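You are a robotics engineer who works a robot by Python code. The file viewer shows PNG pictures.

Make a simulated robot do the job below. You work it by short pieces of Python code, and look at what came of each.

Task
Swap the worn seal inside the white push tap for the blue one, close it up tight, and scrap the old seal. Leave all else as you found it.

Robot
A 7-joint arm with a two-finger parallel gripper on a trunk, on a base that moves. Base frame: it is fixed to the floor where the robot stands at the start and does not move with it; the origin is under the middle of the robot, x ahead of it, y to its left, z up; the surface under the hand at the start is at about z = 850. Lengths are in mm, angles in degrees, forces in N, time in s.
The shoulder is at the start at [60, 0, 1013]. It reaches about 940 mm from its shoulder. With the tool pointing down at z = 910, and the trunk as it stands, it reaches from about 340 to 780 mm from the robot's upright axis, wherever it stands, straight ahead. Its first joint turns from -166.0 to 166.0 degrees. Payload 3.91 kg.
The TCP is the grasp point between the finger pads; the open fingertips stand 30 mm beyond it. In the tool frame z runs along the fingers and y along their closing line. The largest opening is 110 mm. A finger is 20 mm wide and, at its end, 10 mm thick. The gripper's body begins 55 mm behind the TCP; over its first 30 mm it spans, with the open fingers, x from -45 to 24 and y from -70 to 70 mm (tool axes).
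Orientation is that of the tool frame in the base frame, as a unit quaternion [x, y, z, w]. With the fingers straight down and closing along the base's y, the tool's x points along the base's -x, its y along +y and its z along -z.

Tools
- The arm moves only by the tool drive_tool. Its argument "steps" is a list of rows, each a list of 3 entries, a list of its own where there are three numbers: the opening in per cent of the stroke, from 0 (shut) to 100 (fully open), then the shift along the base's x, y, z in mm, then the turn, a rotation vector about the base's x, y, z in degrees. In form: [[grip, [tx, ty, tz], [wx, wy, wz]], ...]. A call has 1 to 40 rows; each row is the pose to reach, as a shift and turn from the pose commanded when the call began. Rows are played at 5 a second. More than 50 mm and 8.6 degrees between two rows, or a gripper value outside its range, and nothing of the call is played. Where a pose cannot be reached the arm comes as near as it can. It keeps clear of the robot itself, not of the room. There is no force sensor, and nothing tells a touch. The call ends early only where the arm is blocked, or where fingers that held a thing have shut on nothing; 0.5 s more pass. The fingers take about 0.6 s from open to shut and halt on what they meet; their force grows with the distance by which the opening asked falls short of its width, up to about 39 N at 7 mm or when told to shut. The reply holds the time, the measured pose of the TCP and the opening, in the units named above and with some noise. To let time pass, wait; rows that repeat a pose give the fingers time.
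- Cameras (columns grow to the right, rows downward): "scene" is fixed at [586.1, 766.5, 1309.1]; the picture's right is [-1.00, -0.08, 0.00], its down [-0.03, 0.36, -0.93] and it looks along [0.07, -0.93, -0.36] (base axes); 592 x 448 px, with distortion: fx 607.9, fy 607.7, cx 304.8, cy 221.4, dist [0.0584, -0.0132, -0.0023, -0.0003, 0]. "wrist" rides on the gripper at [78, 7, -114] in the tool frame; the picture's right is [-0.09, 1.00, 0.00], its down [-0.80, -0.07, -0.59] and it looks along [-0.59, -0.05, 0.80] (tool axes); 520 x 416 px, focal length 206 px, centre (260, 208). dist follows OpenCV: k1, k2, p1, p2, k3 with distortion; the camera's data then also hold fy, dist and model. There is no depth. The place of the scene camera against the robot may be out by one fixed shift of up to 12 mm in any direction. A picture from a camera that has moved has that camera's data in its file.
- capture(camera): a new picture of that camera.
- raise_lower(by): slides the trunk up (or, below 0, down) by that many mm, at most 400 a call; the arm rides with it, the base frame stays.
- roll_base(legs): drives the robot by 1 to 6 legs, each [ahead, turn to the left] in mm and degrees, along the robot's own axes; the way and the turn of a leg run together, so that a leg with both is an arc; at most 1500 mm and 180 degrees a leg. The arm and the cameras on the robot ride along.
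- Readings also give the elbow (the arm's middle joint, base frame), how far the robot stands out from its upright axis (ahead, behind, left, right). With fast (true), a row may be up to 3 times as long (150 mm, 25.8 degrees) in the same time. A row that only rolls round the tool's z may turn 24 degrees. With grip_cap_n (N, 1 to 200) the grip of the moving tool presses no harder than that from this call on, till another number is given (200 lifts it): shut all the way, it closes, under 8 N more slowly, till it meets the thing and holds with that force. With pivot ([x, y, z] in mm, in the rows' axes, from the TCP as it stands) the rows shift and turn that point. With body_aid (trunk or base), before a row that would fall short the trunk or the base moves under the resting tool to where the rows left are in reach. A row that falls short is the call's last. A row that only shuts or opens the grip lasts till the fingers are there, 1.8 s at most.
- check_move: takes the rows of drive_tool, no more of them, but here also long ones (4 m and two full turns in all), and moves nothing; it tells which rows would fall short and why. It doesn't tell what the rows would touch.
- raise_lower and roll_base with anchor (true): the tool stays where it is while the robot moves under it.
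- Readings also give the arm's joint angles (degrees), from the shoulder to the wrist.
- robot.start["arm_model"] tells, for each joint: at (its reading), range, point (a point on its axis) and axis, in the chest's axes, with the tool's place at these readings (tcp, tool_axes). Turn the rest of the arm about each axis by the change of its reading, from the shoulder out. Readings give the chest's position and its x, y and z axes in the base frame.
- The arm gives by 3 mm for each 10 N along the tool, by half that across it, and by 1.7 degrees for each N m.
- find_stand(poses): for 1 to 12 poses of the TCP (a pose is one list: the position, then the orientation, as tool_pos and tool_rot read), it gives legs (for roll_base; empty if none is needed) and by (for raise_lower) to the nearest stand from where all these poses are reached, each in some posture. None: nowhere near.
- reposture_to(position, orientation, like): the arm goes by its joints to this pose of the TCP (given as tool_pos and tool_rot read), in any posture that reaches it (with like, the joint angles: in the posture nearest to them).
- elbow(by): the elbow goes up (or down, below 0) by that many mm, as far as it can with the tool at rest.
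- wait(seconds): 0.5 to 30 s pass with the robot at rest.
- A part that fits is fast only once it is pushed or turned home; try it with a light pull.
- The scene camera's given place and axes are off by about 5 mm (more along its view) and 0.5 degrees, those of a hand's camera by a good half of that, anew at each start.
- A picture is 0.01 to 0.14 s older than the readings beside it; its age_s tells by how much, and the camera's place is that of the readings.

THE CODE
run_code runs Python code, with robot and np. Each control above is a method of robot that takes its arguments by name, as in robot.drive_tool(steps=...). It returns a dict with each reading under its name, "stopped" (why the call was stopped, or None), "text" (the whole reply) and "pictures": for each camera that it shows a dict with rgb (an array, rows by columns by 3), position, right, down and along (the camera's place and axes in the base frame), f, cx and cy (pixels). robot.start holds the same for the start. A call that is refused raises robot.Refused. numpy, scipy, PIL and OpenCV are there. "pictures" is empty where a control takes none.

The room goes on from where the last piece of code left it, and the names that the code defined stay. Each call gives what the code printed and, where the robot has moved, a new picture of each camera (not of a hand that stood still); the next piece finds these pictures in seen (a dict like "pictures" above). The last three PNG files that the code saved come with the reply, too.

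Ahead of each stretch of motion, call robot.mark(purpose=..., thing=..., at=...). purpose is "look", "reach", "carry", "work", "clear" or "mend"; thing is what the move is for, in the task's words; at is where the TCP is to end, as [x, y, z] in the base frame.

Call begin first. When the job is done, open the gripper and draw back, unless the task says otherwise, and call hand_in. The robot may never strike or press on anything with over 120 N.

Request:
begin()

```text
The code runs in /workdir/runs/start0.
time_s: 0.0
tool_pos: [430.3, -23.6, 1118.9]
tool_rot: [0.0, 1.0, 0.0, 0.0]
opening: 109.7
joint angles: [3.0, -1.9, -0.7, 109.7, 0.0, 72.2, -3.7]
elbow: [84.9, -2.5, 1395.7]
trunk travel left (down, up): [-458.0, 152.0]
robot x, y, heading: [0.4, -2.6, -0.1]
stands out: [474.0, 250.0, 258.0, 258.0]
chest position: [-0.9, 1.1, 1011.8]
chest axes: [[1.0, 0.0, 0.0], [0.0, 1.0, -0.0001], [0.0, 0.0001, 1.0]]
at 0 s; pictures: scene, wrist
```

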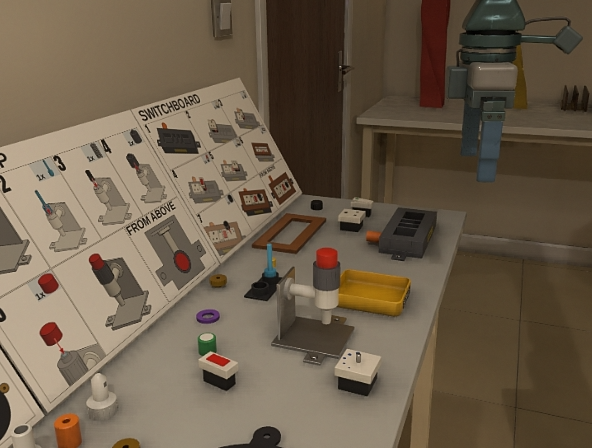

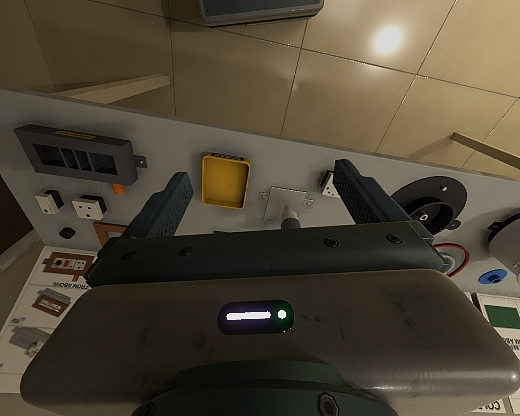

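```python
from PIL import Image
import cv2
print(robot.start.keys())
print(robot.start['arm_model'])
P=robot.start['pictures']
for k,v in P.items():
    print(k,{a:b for a,b in v.items() if a!='rgb'})
def crop(im,box,s,name):
    x0,y0,x1,y1=box
    c=Image.fromarray(im[y0:y1,x0:x1]).resize(((x1-x0)*s,(y1-y0)*s),Image.BICUBIC); c.save(name)
crop(P['scene']['rgb'],(0,70,310,448),4,'a.png')
crop(P['scene']['rgb'],(180,200,440,400),5,'b.png')
crop(P['wrist']['rgb'],(0,0,520,416),2,'c.png')
```

```text
dict_keys(['stopped', 'text', 'time_s', 'tool_pos', 'tool_rot', 'opening', 'joint angles', 'elbow', 'trunk travel left (down, up)', 'robot x, y, heading', 'stands out', 'chest position', 'chest axes', 'pictures', 'arm_model'])
{'at': [3.0, -1.92, -0.66, 109.67, -0.03, 72.25, -3.65], 'range': [[-164.0, 164.0], [-84.0, 118.0], [-147.0, 147.0], [2.0, 147.0], [-164.0, 164.0], [-115.0, 115.0], [-172.0, 172.0]], 'point': [[60.0, -0.1, -159.9], [60.0, -0.1, 0.1], [56.2, 0.1, 114.0], [85.0, -1.8, 381.1], [202.9, -9.4, 383.0], [429.1, -23.8, 310.4], [429.1, -23.8, 240.4]], 'axis': [[0.0, 0.0001, -1.0], [0.0523, 0.9986, 0.0001], [-0.0334, 0.0017, 0.9994], [0.0638, 0.998, 0.0005], [0.9504, -0.0606, -0.3049], [0.0636, 0.998, 0.0], [0.0, 0.0, -1.0]], 'slides': [False, False, False, False, False, False, False], 'tcp': [429.1, -23.8, 105.4], 'tool_axes': [[-1.0, -0.0001, 0.0], [-0.0001, 1.0, 0.0], [0.0, 0.0, -1.0]]}
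scene {'position': array([ 586.1,  766.5, 1309.1]), 'right': array([-0.9969, -0.0787,  0.    ]), 'down': array([-0.0286,  0.3619, -0.9318]), 'along': array([ 0.0734, -0.9289, -0.363 ]), 'f': 607.9, 'cx': 304.8, 'cy': 221.4, 'fy': 607.7, 'dist': array([ 0.0584, -0.0132, -0.0023, -0.0003,  0.    ]), 'model': 'radial', 'age_s': 0.034}
wrist {'position': array([ 350.8,  -16.8, 1230.7]), 'right': array([8.690e-02, 9.962e-01, 3.000e-04]), 'down': array([ 0.8009, -0.07  ,  0.5946]), 'along': array([ 0.5924, -0.0514, -0.8039]), 'f': 206.2, 'cx': 260.0, 'cy': 208.0, 'age_s': 0.038}
at 0 s; pictures: a.png, b.png, c.png
```

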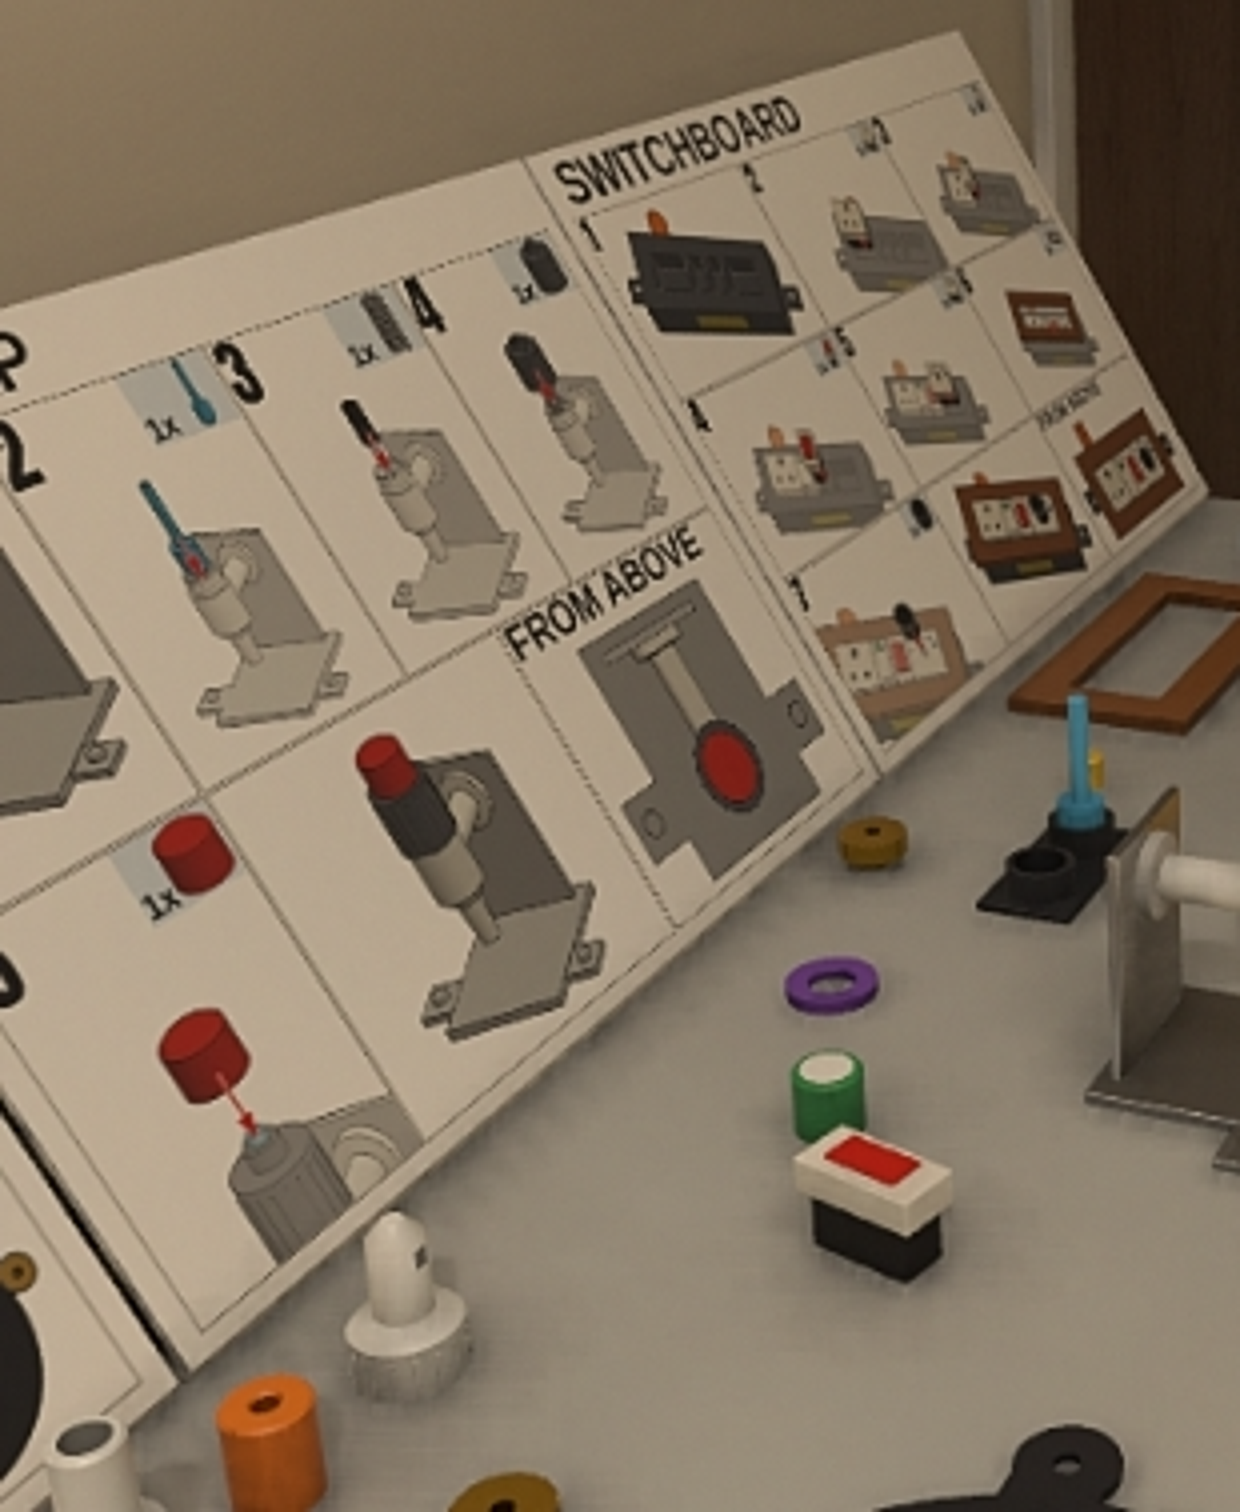

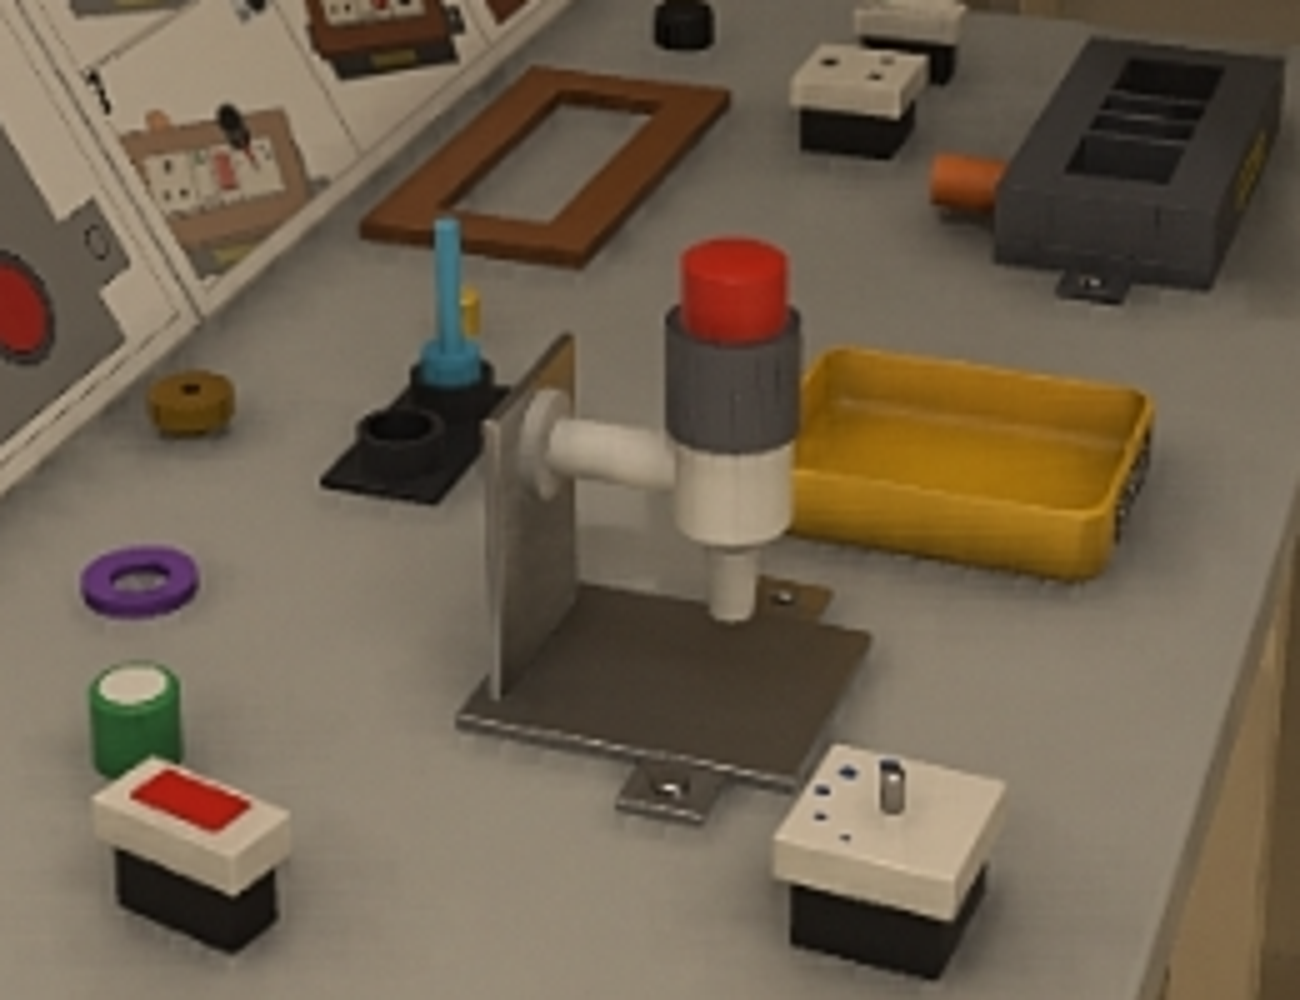

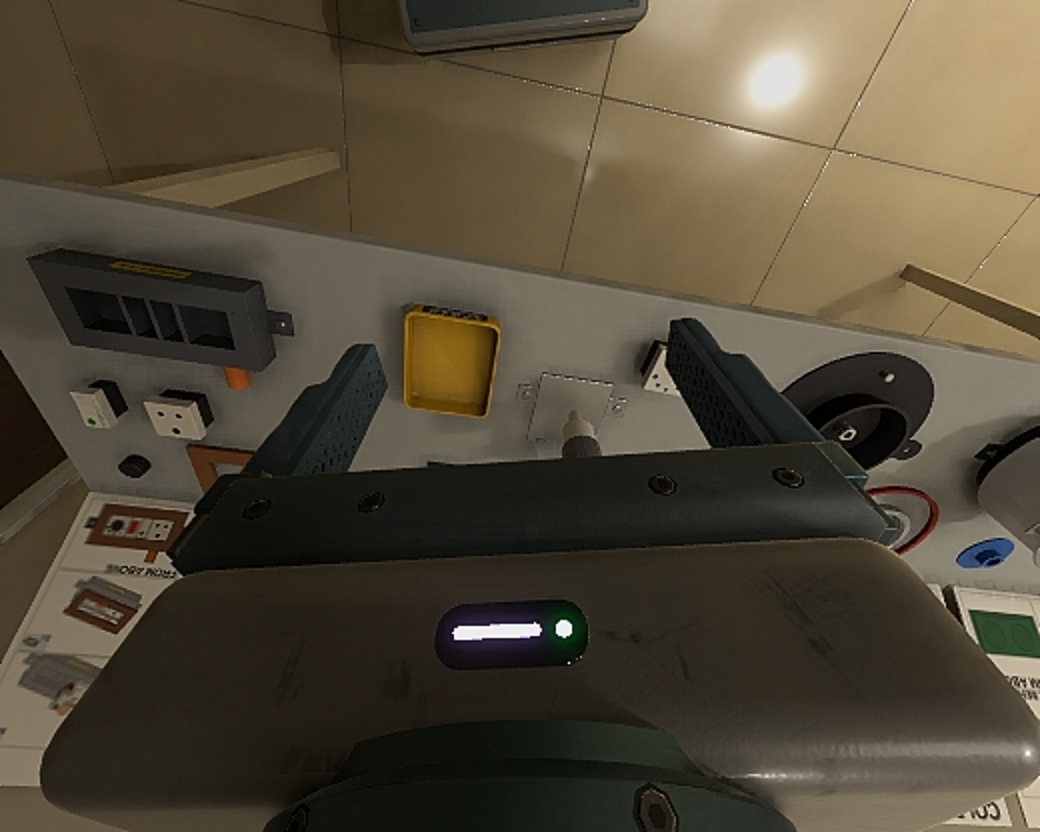

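```python
from scipy.spatial.transform import Rotation as R
from scipy.optimize import least_squares
def Kd(c):
    K=np.array([[c['f'],0,c['cx']],[0,c.get('fy',c['f']),c['cy']],[0,0,1.]])
    d=np.array(c.get('dist',np.zeros(5)),float)
    return K,d
def Rm(c): return np.array([c['right'],c['down'],c['along']],float)
def ray(c,u,v):
    K,d=Kd(c)
    p=cv2.undistortPoints(np.array([[[u,v]]],float),K,d)[0,0]
    r=Rm(c).T@np.array([p[0],p[1],1.]); return r/np.linalg.norm(r)
def onz(c,u,v,z):
    r=ray(c,u,v); p=np.array(c['position'],float); return p+r*(z-p[2])/r[2]
def proj(c,X):
    X=np.atleast_2d(np.array(X,float)); K,d=Kd(c)
    Xc=(X-np.array(c['position']))@Rm(c).T
    p,_=cv2.projectPoints(Xc,np.zeros(3),np.zeros(3),K,d); return p[:,0,:]
def tri(obs):
    A=np.zeros((3,3));b=np.zeros(3)
    for c,u,v in obs:
        r=ray(c,u,v);M=np.eye(3)-np.outer(r,r);A+=M;b+=M@np.array(c['position'])
    X=np.linalg.solve(A,b)
    return X,[np.round(proj(c,X)[0]-[u,v],1) for c,u,v in obs]
def avg(cam,n=8):
    ps=[robot.capture(camera=cam)['pictures'][cam] for i in range(n)]
    c=dict(ps[0]); c['rgb']=np.mean([p['rgb'].astype(float) for p in ps],0)
    for k in ['position','right','down','along']: c[k]=np.mean([p[k] for p in ps],0)
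    return c
def view(c,box,s,name,gain=1.0,gamma=1.0,pts=None,grid=10):
    im=c['rgb'].astype(float); x0,y0,x1,y1=box
    sub=255*np.clip(im[y0:y1,x0:x1]/255*gain,0,1)**gamma
    big=cv2.resize(sub.astype(np.float32),None,fx=s,fy=s,interpolation=cv2.INTER_CUBIC)
    big=np.ascontiguousarray(np.clip(big,0,255).astype(np.uint8))
    if grid:
        for x in range((x0//grid+1)*grid,x1,grid):
            X=int((x-x0+.5)*s); cv2.line(big,(X,0),(X,8),(255,255,0),1); cv2.putText(big,str(x),(X-12,20),0,0.38,(255,255,0),1)
        for y in range((y0//grid+1)*grid,y1,grid):
            Y=int((y-y0+.5)*s); cv2.line(big,(0,Y),(8,Y),(255,255,0),1); cv2.putText(big,str(y),(10,Y+4),0,0.38,(255,255,0),1)
    if pts is not None:
        for u,v in proj(c,pts):
            cv2.circle(big,(int(round((u-x0+.5)*s-.5)),int(round((v-y0+.5)*s-.5))),1,(0,255,0),-1)
    Image.fromarray(big).save(name)
S0=avg('scene',12); W0=avg('wrist',12)
view(S0,(265,235,365,370),9,'a.png',1.3)
view(S0,(230,235,300,310),14,'b.png',1.5,0.8)
view(W0,(190,140,350,240),8,'c.png',1.4)
print(W0['position'],robot.capture(camera='scene')['text'])
```

```text
[ 350.8  -16.8 1230.7] taken
at 0 s; pictures: a.png, b.png, c.png
```

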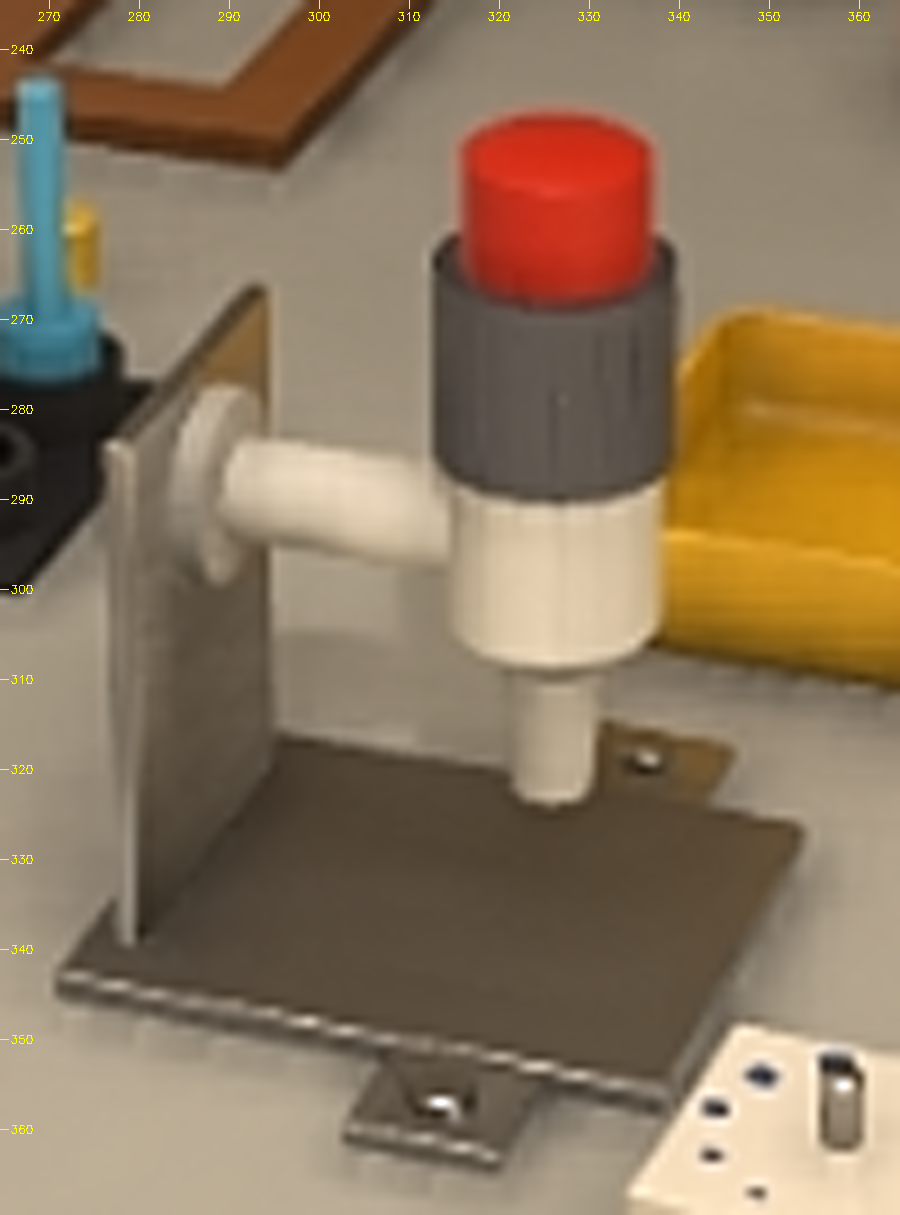

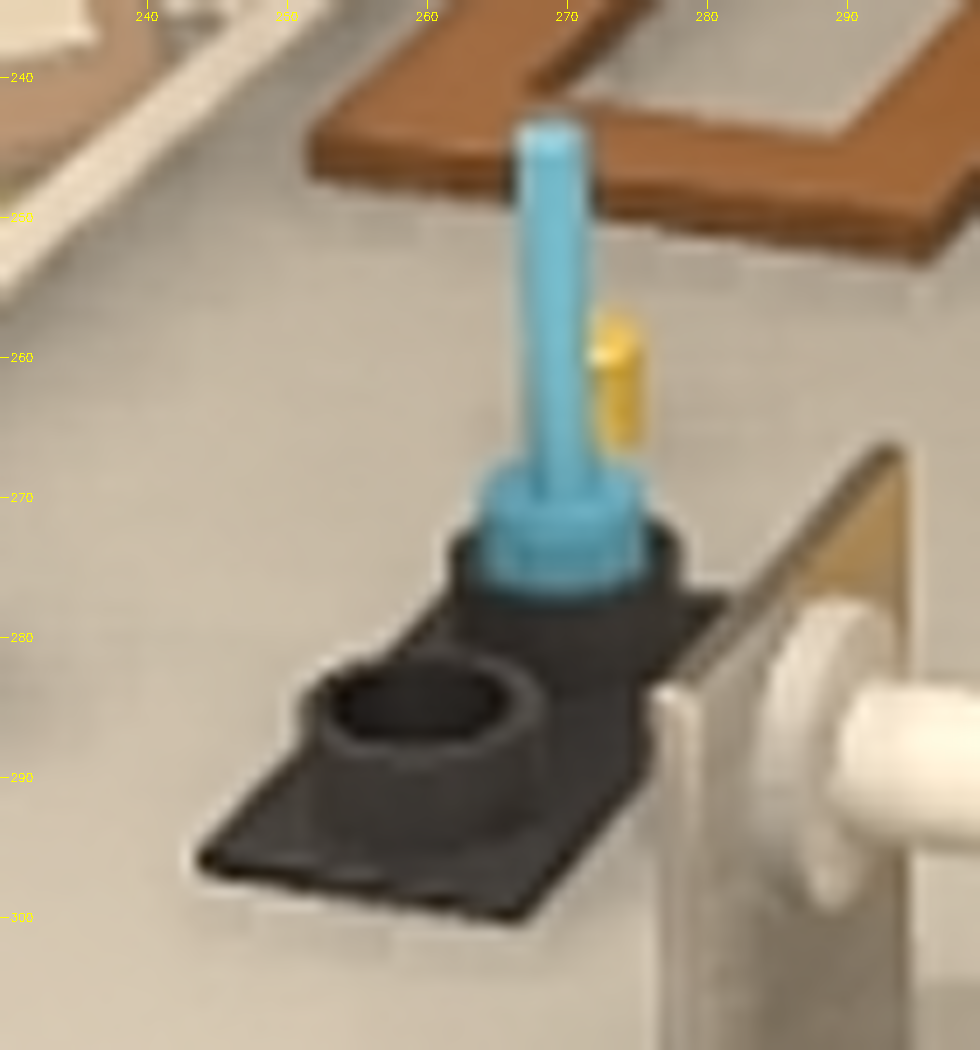

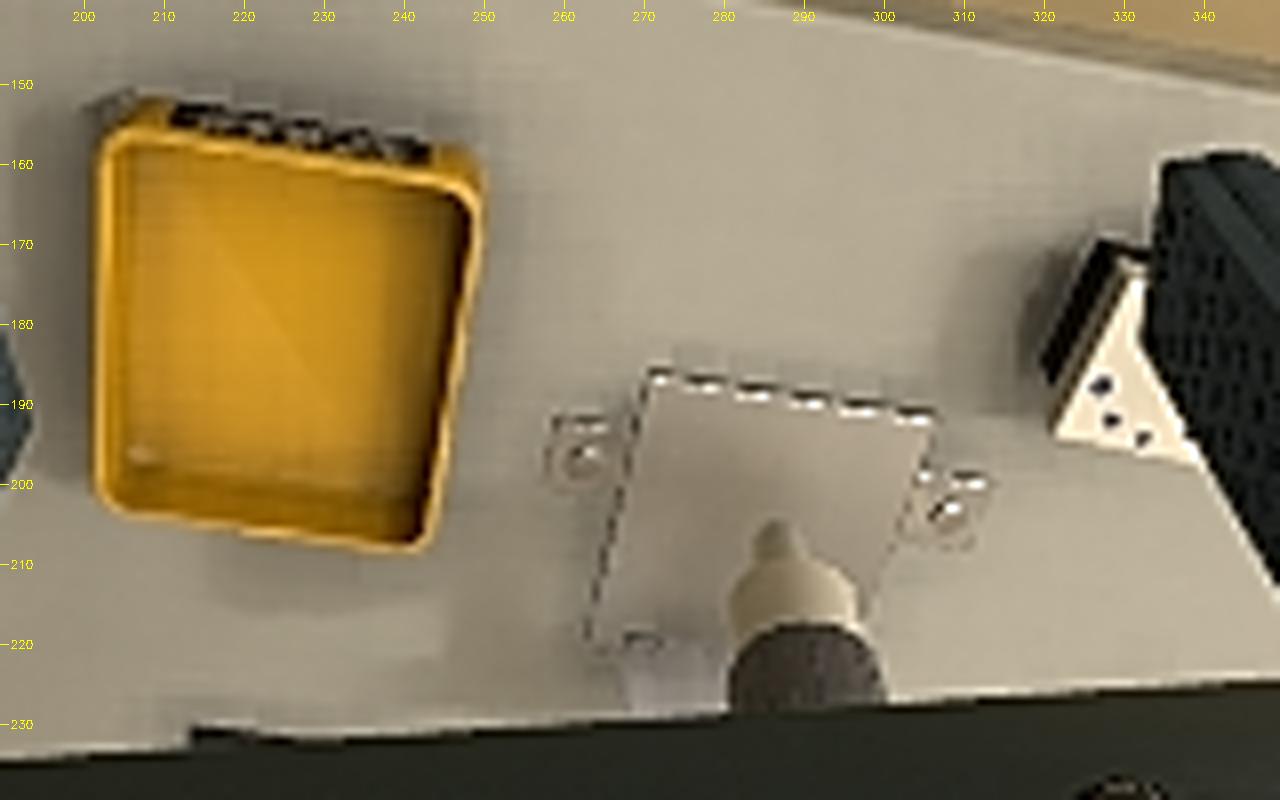

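```python
for n,a,b in [('screwR',(336.3,319),(262.5,196.5)),('screwL',(313.5,357.3),(308.3,203.5)),('cornerR',(353.8,326.3),(270.6,185.7)),('cornerL',(339,356),(306.5,191.3)),('spout',(325.8,321.5),(286.3,207)),]:
    print(n,tri([(S0,*a),(W0,*b)]))
for n,a in [('rack corner',(243.3,296.5)),('rack c2',(267,300.5)),('rack c3',(282,277.5)),('socket base',(260,292)),('peg',(273.7,266)),('purple',(208,317)),('green',(207,350)),('switch',(219,383)),('brass',(218,283)),('dimmer',(357,387))]:
    print(n,onz(S0,*a,850))
for a in [(203,157),(249,163),(243,208),(202,203)]: print('tray',onz(W0,*a,875))
print(onz(W0,213,231,852))
view(S0,(0,130,215,415),4,'a.png',1.3,grid=0)
view(S0,(430,40,540,200),6,'b.png',1.6)
view(S0,(20,125,150,225),9,'c.png',1.4,grid=0)
```

```text
screwR (array([603.3002547 , -32.62887071, 842.24525741]), [array([-1. , -0.8]), array([ 0.2, -0.8])])
screwL (array([631.00879492,  70.73840068, 842.73471444]), [array([-1.3, -1. ]), array([ 0.2, -0.9])])
cornerR (array([577.00524332, -12.98411522, 842.53314402]), [array([-1. , -0.7]), array([ 0.2, -0.8])])
cornerL (array([597.16312585,  65.12133688, 842.90069234]), [array([-1.5, -1.1]), array([ 0.3, -1. ])])
spout (array([617.5000694 ,  18.02381138, 867.73178762]), [array([-1.4, -1.2]), array([ 0.3, -1.1])])
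rack corner [749.93741537 -74.93051895 850.        ]
rack c2 [710.88425687 -64.87043934 850.        ]
rack c3 [ 696.66620132 -146.06306724  850.        ]
socket base [725.90272261 -91.89549569 850.        ]
peg [ 716.24598028 -189.50877034  850.        ]
purple [790.95145733  -8.23358556 850.        ]
green [772.47385584  77.59659804 850.        ]
switch [741.0940276 147.8960129 850.       ]
brass [ 799.53625737 -117.820615    850.        ]
dimmer [571.41297025 142.72736157 850.        ]
tray [ 489.29153312 -132.54337728  875.        ]
tray [508.13147253 -50.80776471 875.        ]
tray [609.74003887 -75.88134641 875.        ]
tray [ 589.20881608 -160.18964428  875.        ]
[ 690.62674271 -163.77124791  852.        ]
at 0 s; pictures: a.png, b.png, c.png
```

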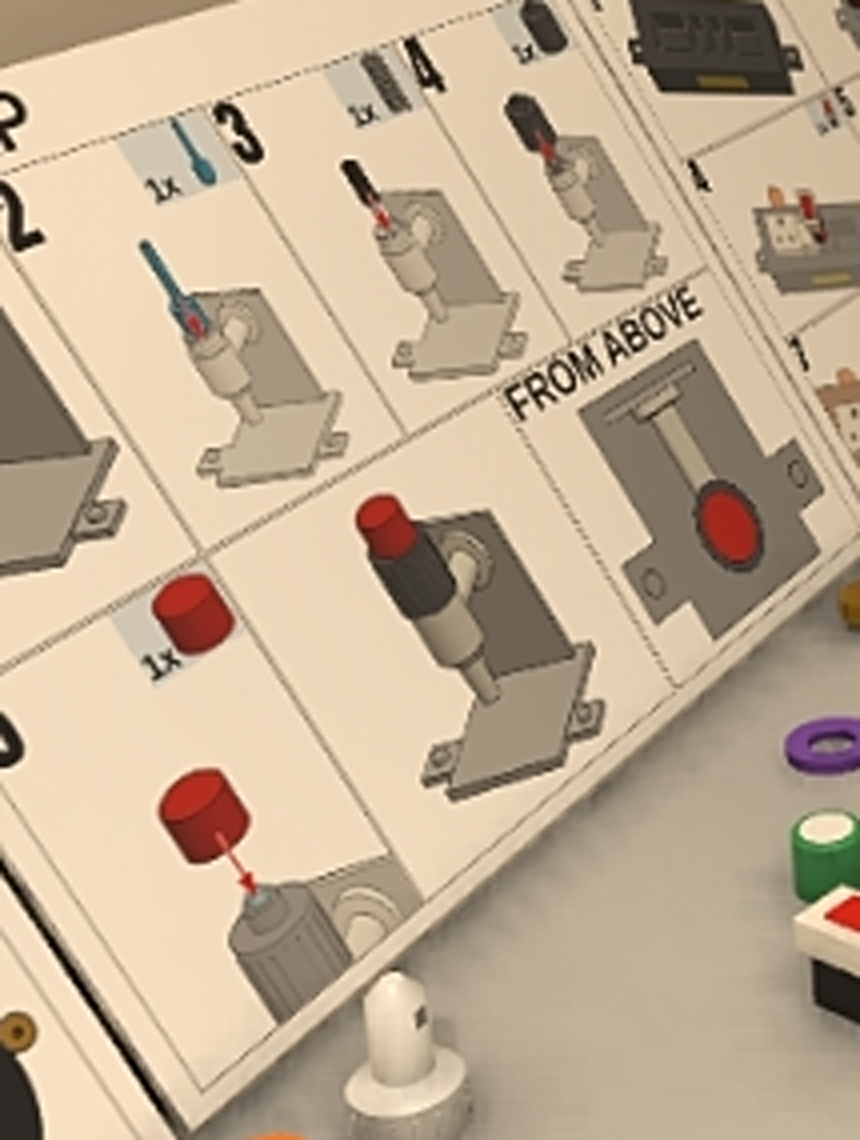

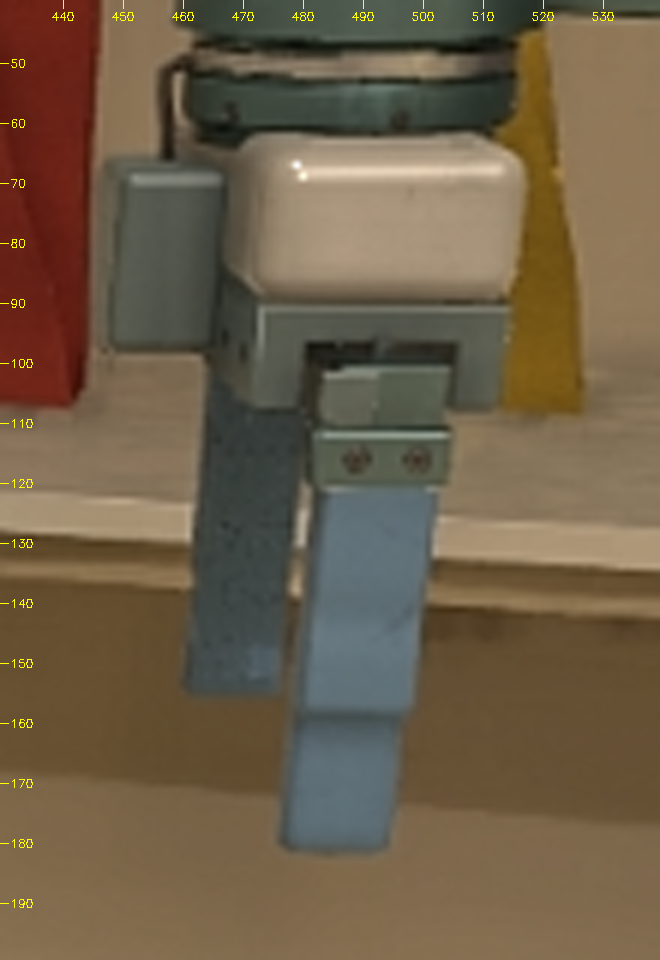

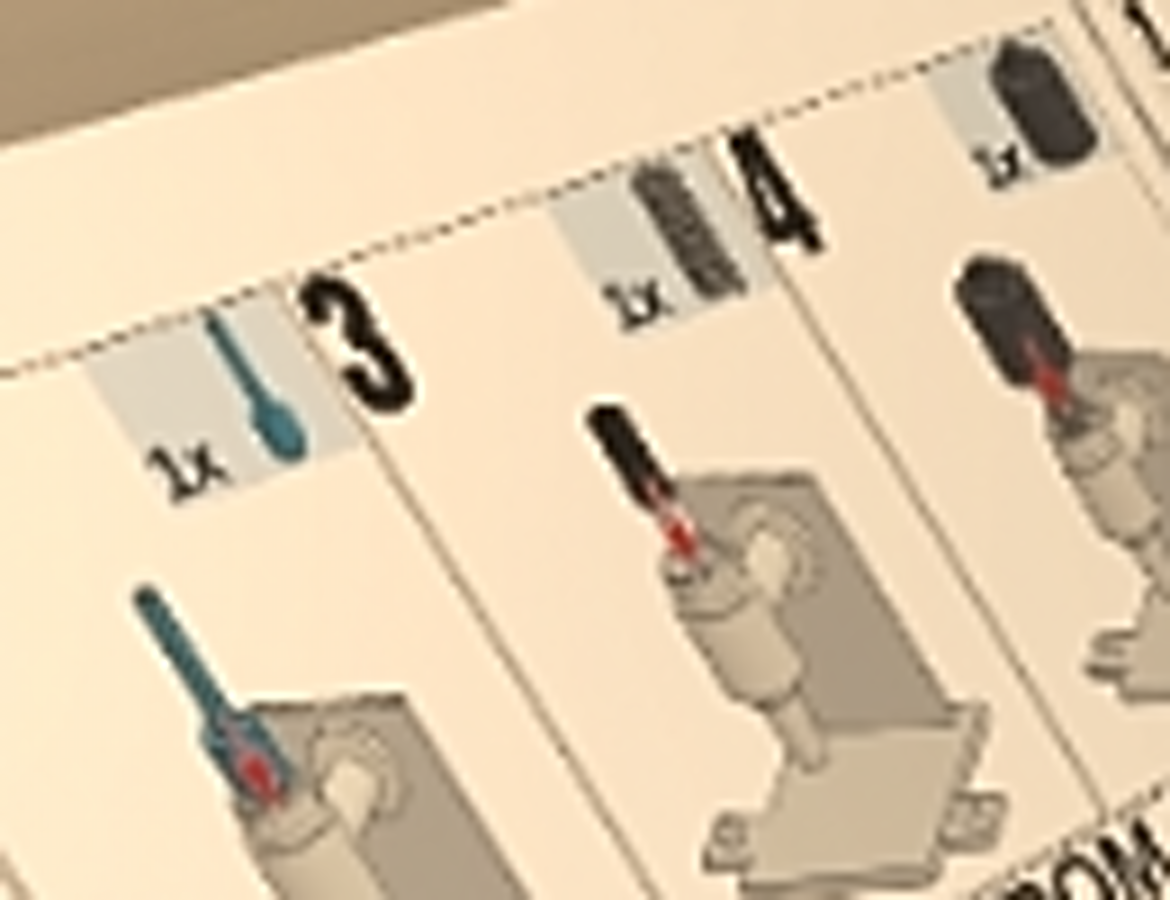

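```python
np.set_printoptions(precision=2,suppress=True)
T=np.array([430.3,-23.6,1118.9])
pts=[T+[sx*10,y,-30] for y in (65,55,-55,-65) for sx in (1,-1)]
print(proj(S0,pts)); print(proj(W0,pts))
view(S0,(450,130,510,200),14,'a.png',1.6,pts=pts)
view(W0,(140,145,400,240),5,'b.png',2.5,0.8,pts=pts)
# tap heights on the axis
def zon(c,u,v,xy):
    r=ray(c,u,v);p=np.array(c['position']);t=((np.array(xy)-p[:2])@r[:2])/(r[:2]@r[:2]);return p+t*r,t
for n,a in [('btn top',(326.5,251.7)),('btn bot',(326.3,264)),('cap top',(326.2,263.7)),('cap bot',(326,284.7)),('body bot',(326.2,303.3))]:
    print(n,zon(S0,*a,(617.5,18)))
print(robot.start['text'])
```

```text
[[471.23 177.67]
 [488.14 178.  ]
 [469.81 175.27]
 [486.5  175.59]
 [456.25 152.34]
 [470.9  152.56]
 [455.18 150.52]
 [469.66 150.74]]
[[342.61 187.  ]
 [346.69 163.66]
 [329.87 187.94]
 [332.94 164.75]
 [194.78 197.93]
 [187.64 176.32]
 [182.94 198.81]
 [174.94 177.33]]
btn top (array([615.91,  17.94, 973.62]), np.float64(820.8418754087232))
btn bot (array([615.95,  17.94, 955.32]), np.float64(828.4896088595058))
cap top (array([616.09,  17.94, 955.77]), np.float64(828.299047812987))
cap bot (array([615.96,  17.94, 923.86]), np.float64(842.4066673554458))
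body bot (array([615.32,  17.91, 894.87]), np.float64(856.0507638994465))
time_s: 0.0
tool_pos: [430.3, -23.6, 1118.9]
tool_rot: [0.0, 1.0, 0.0, 0.0]
opening: 109.7
joint angles: [3.0, -1.9, -0.7, 109.7, 0.0, 72.2, -3.7]
elbow: [84.9, -2.5, 1395.7]
trunk travel left (down, up): [-458.0, 152.0]
robot x, y, heading: [0.4, -2.6, -0.1]
stands out: [474.0, 250.0, 258.0, 258.0]
chest position: [-0.9, 1.1, 1011.8]
chest axes: [[1.0, 0.0, 0.0], [0.0, 1.0, -0.0001], [0.0, 0.0001, 1.0]]
at 0 s; pictures: a.png, b.png
```

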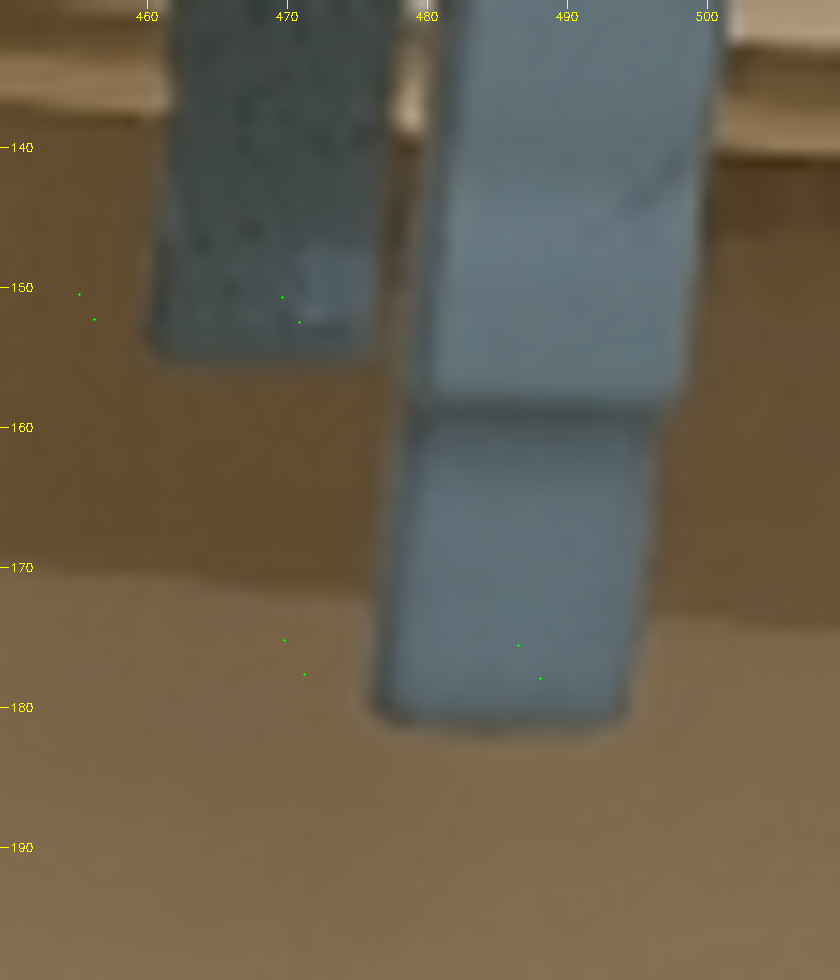

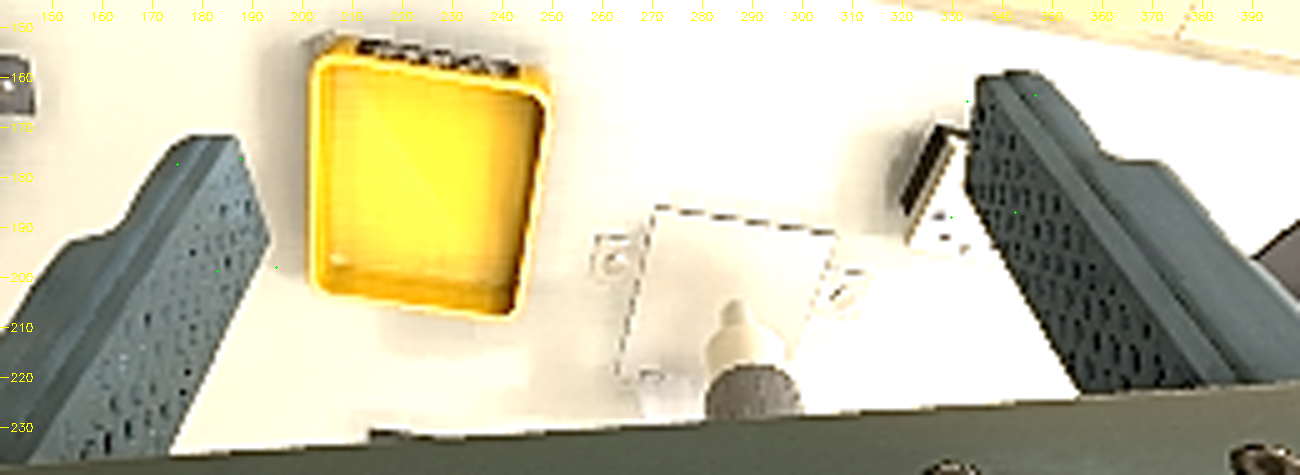

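```python
R0=R.from_quat([0,1,0,0])
cmd={'p':np.array([429.1,-23.8,1118.0]),'yaw':0.0,'g':110.0}
LOG=[]
def yawof(q):
    M=(R.from_quat(q)*R0.inv()); m=M.as_matrix()
    return np.degrees(np.arctan2(m[1,0],m[0,0])), np.degrees(m[:2,2])
def report(r):
    y,t=yawof(r['tool_rot'])
    print('t',r['time_s'],'stopped',r['stopped'],'pos',r['tool_pos'],'yaw %.1f'%y,'tilt',t,'open',r['opening'],'| cmd',cmd['p'],round(cmd['yaw'],1),cmd['g'],'| J',r['joint angles'])
    if r['stopped']: print(r['text'])
def rows_of(poses):
    out=[]
    for p,yaw,g in poses:
        d=(yaw-cmd['yaw']+180)%360-180
        out.append([float(np.clip(g/110*100,0,100)),[float(x) for x in (np.array(p)-cmd['p'])],[0.,0.,float(d)]])
    return out
def play(poses,**kw):
    r=robot.drive_tool(steps=rows_of(poses),**kw)
    p,yaw,g=poses[-1]; cmd.update(p=np.array(p,float),yaw=float(yaw),g=float(g))
    LOG.append((dict(cmd),{k:v for k,v in r.items() if k!='pictures'})); report(r); return r
def sm(t): t=np.clip(t,0,1); return t*t*(3-2*t)
def seg(p,yaw=None,g=None,n=None,vmax=40,start=None):
    p0,y0,g0=start if start else (cmd['p'],cmd['yaw'],cmd['g'])
    p=np.array(p,float); p0=np.array(p0,float); yaw=y0 if yaw is None else yaw; g=g0 if g is None else g
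    if n is None: n=int(np.ceil(max(np.linalg.norm(p-p0)*1.5/vmax,abs(yaw-y0)*1.5/8.5,2)))
    return [(p0+(p-p0)*sm(i/n),y0+(yaw-y0)*sm(i/n),g0+(g-g0)*sm(i/n)) for i in range(1,n+1)]
ps=seg([620,18,1048],-90,50)
print(robot.check_move(steps=rows_of(ps))['text'])
robot.mark(purpose='reach',thing='red push button of the tap',at=[620,18,992])
r=play(ps)
print(r['pictures'].keys())
S1=avg('scene',8);W1=avg('wrist',8)
print(W1['position'],Rm(W1))
view(S1,(270,150,380,330),6,'a.png',1.4)
view(W1,(150,60,400,240),5,'b.png',1.4)
```

```text
every row is in reach
t 3.6 stopped None pos [619.9, 17.4, 1047.4] yaw -90.0 tilt [ 0.08 -0.08] open 49.8 | cmd [ 620.   18. 1048.] -90.0 50.0 | J [-7.3, 29.1, -8.2, 79.4, 4.1, 72.0, 88.8]
dict_keys([])
[ 627.7   96.8 1161. ] [[ 1.   -0.09 -0.  ]
 [-0.07 -0.8   0.6 ]
 [-0.05 -0.59 -0.8 ]]
at 4 s; pictures: scene, wrist, a.png, b.png
```

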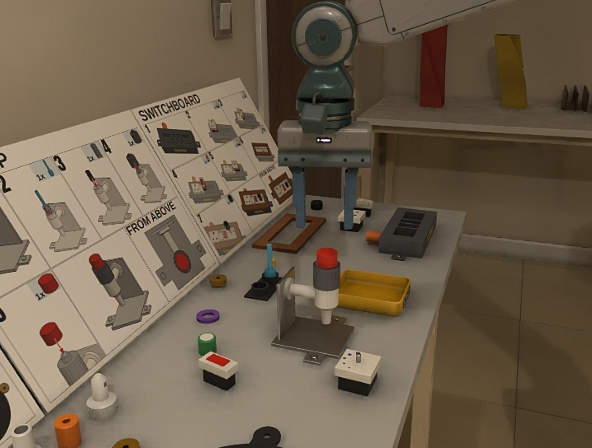

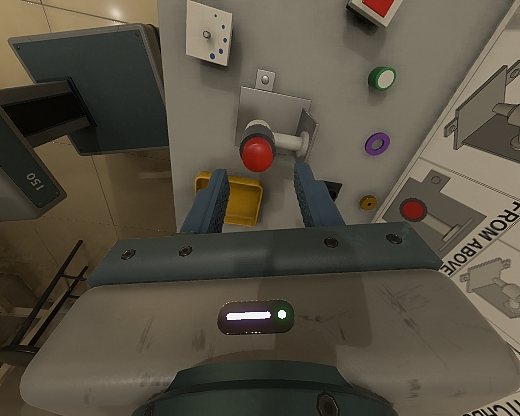

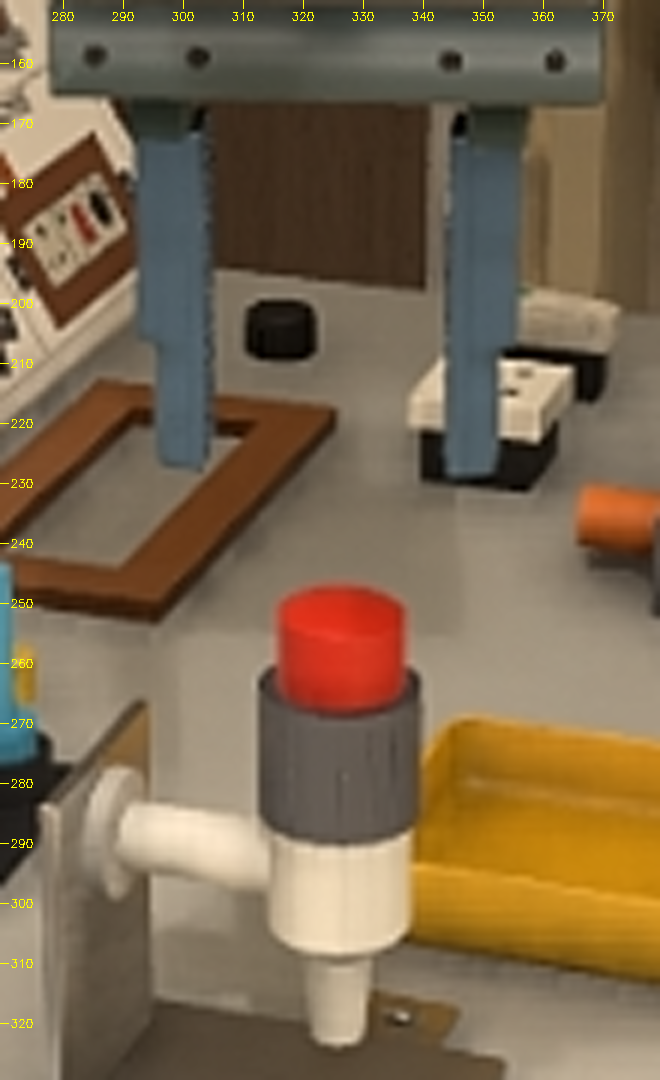

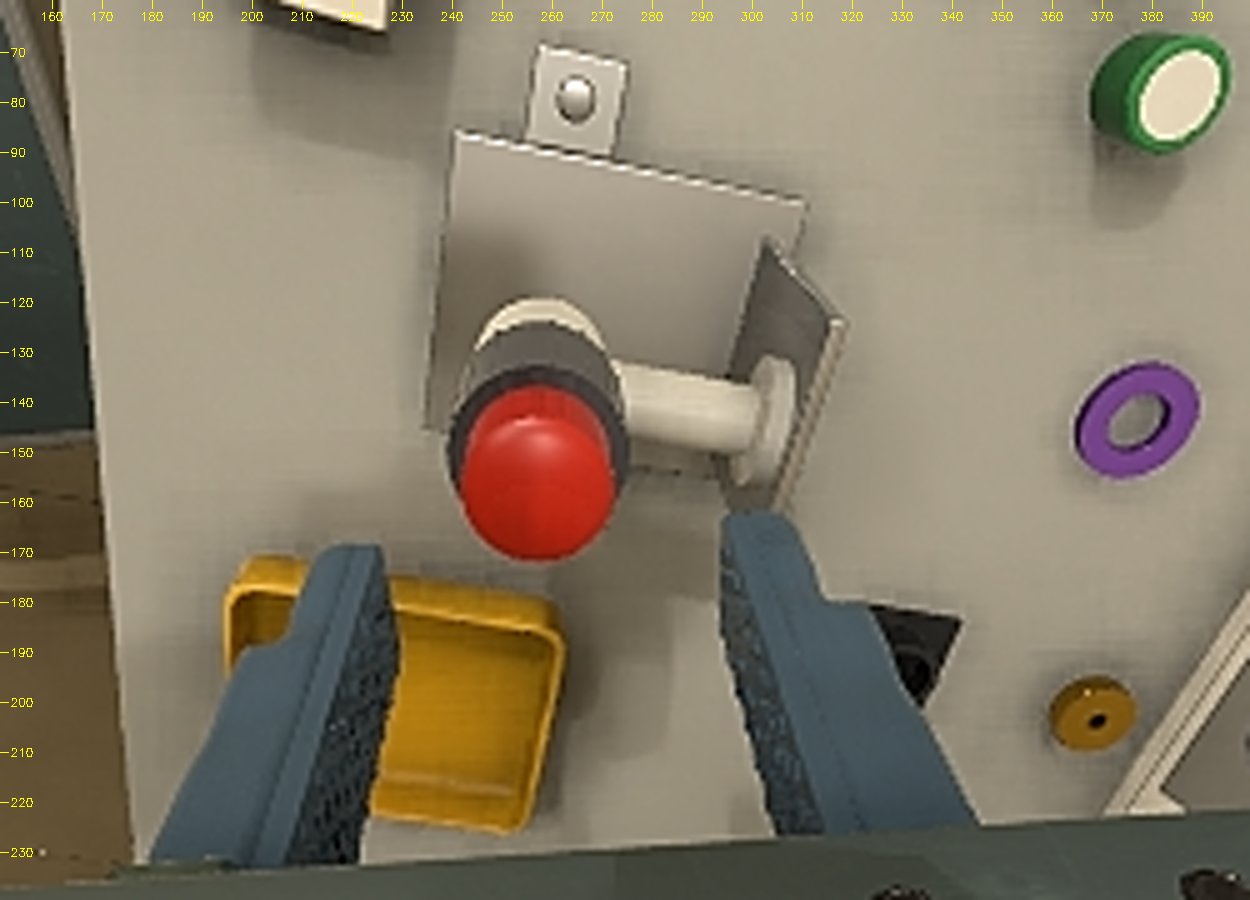

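```python
view(W1,(175,0,315,110),9,'a.png',1.3)
view(S1,(185,265,395,400),6,'b.png',1.3)
view(W1,(395,50,520,350),5,'c.png',1.5,grid=20)
```

```text
at 4 s; pictures: a.png, b.png, c.png
```

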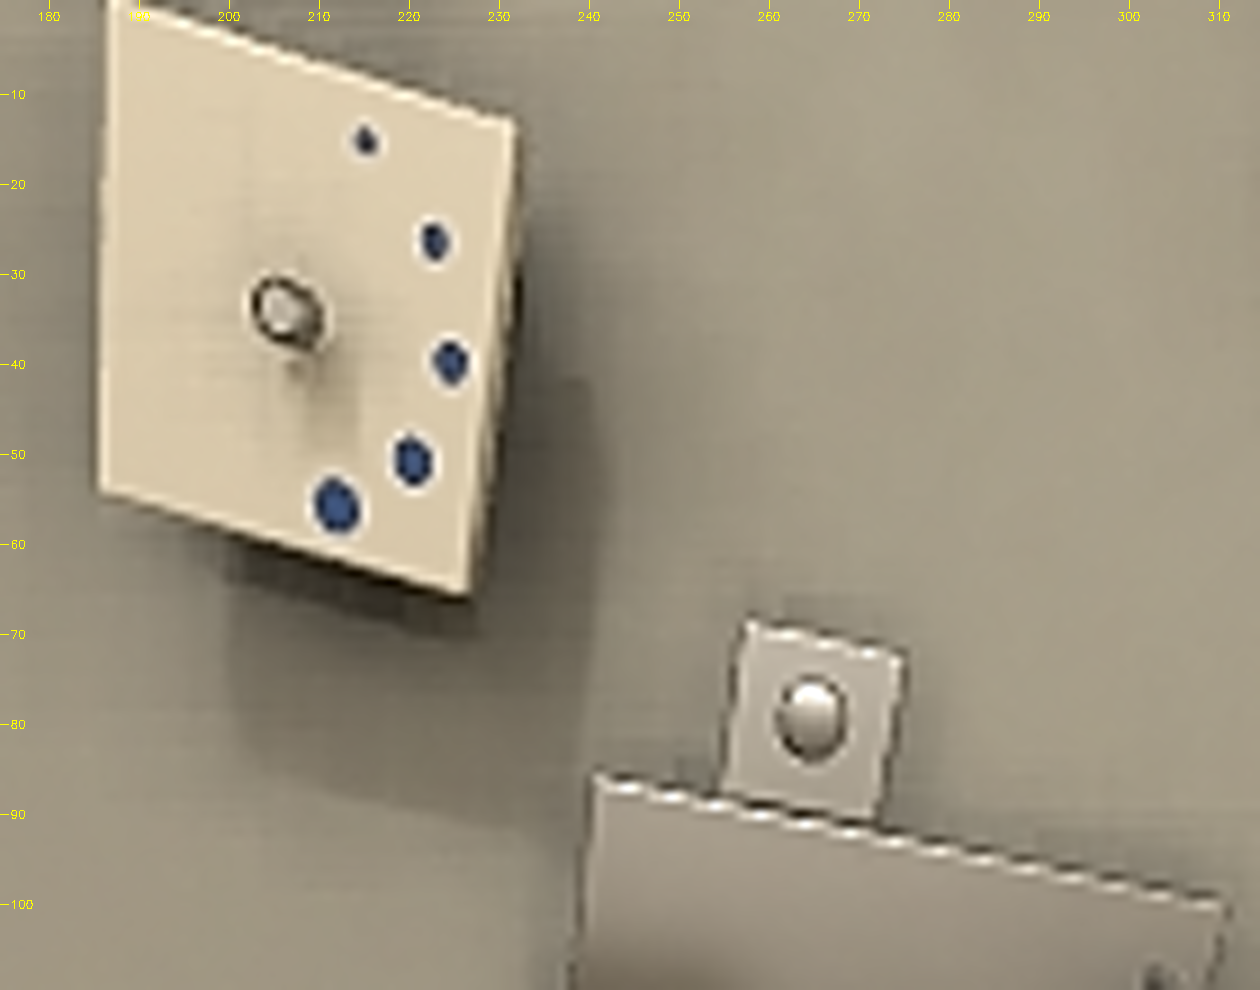

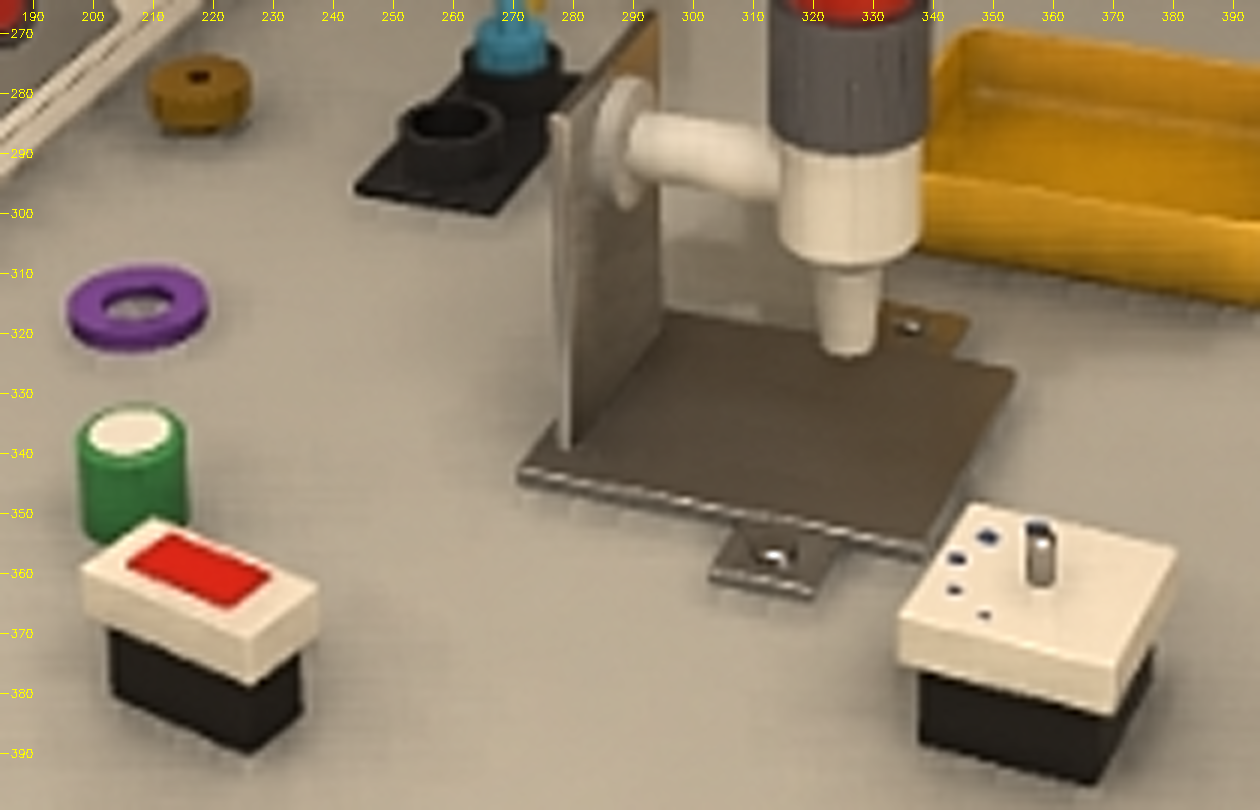

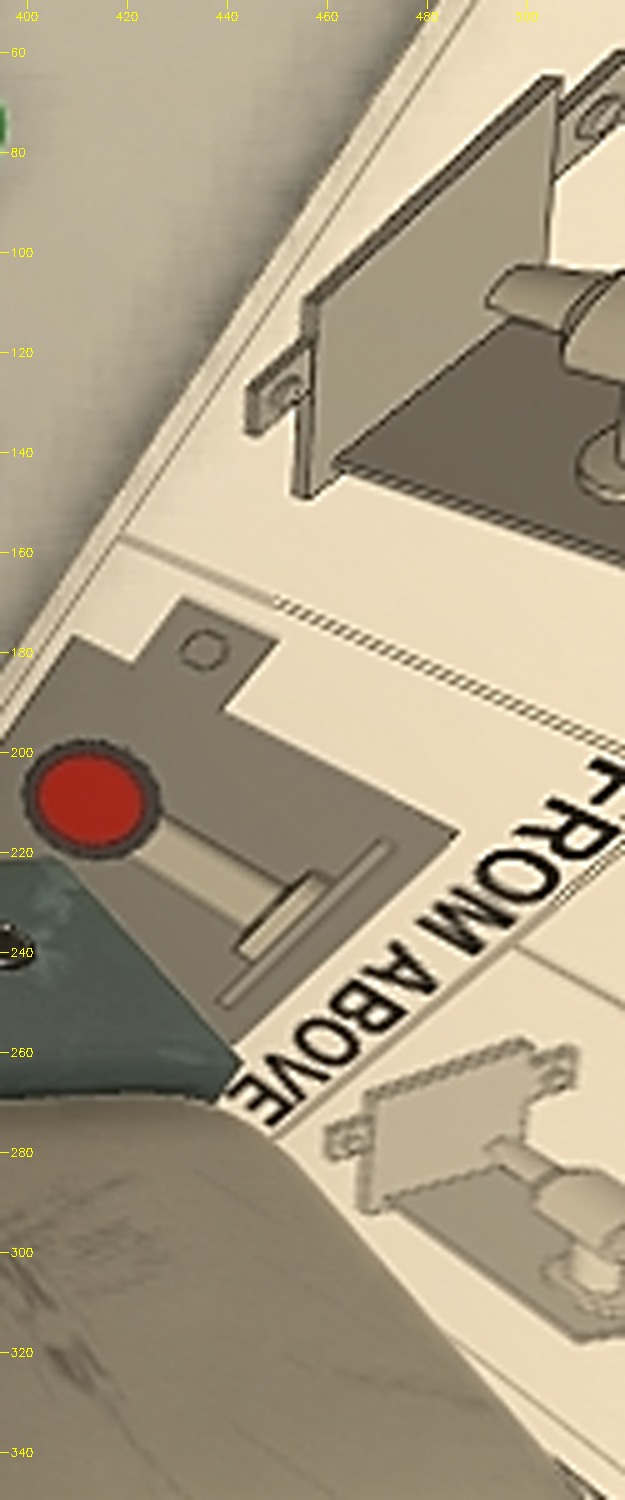

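```python
view(W1,(195,115,335,205),9,'a.png',1.5)
view(S1,(275,150,375,275),10,'b.png',1.5)
view(W1,(110,220,420,275),4,'c.png',1.8,grid=10)
```

```text
at 4 s; pictures: a.png, b.png, c.png
```

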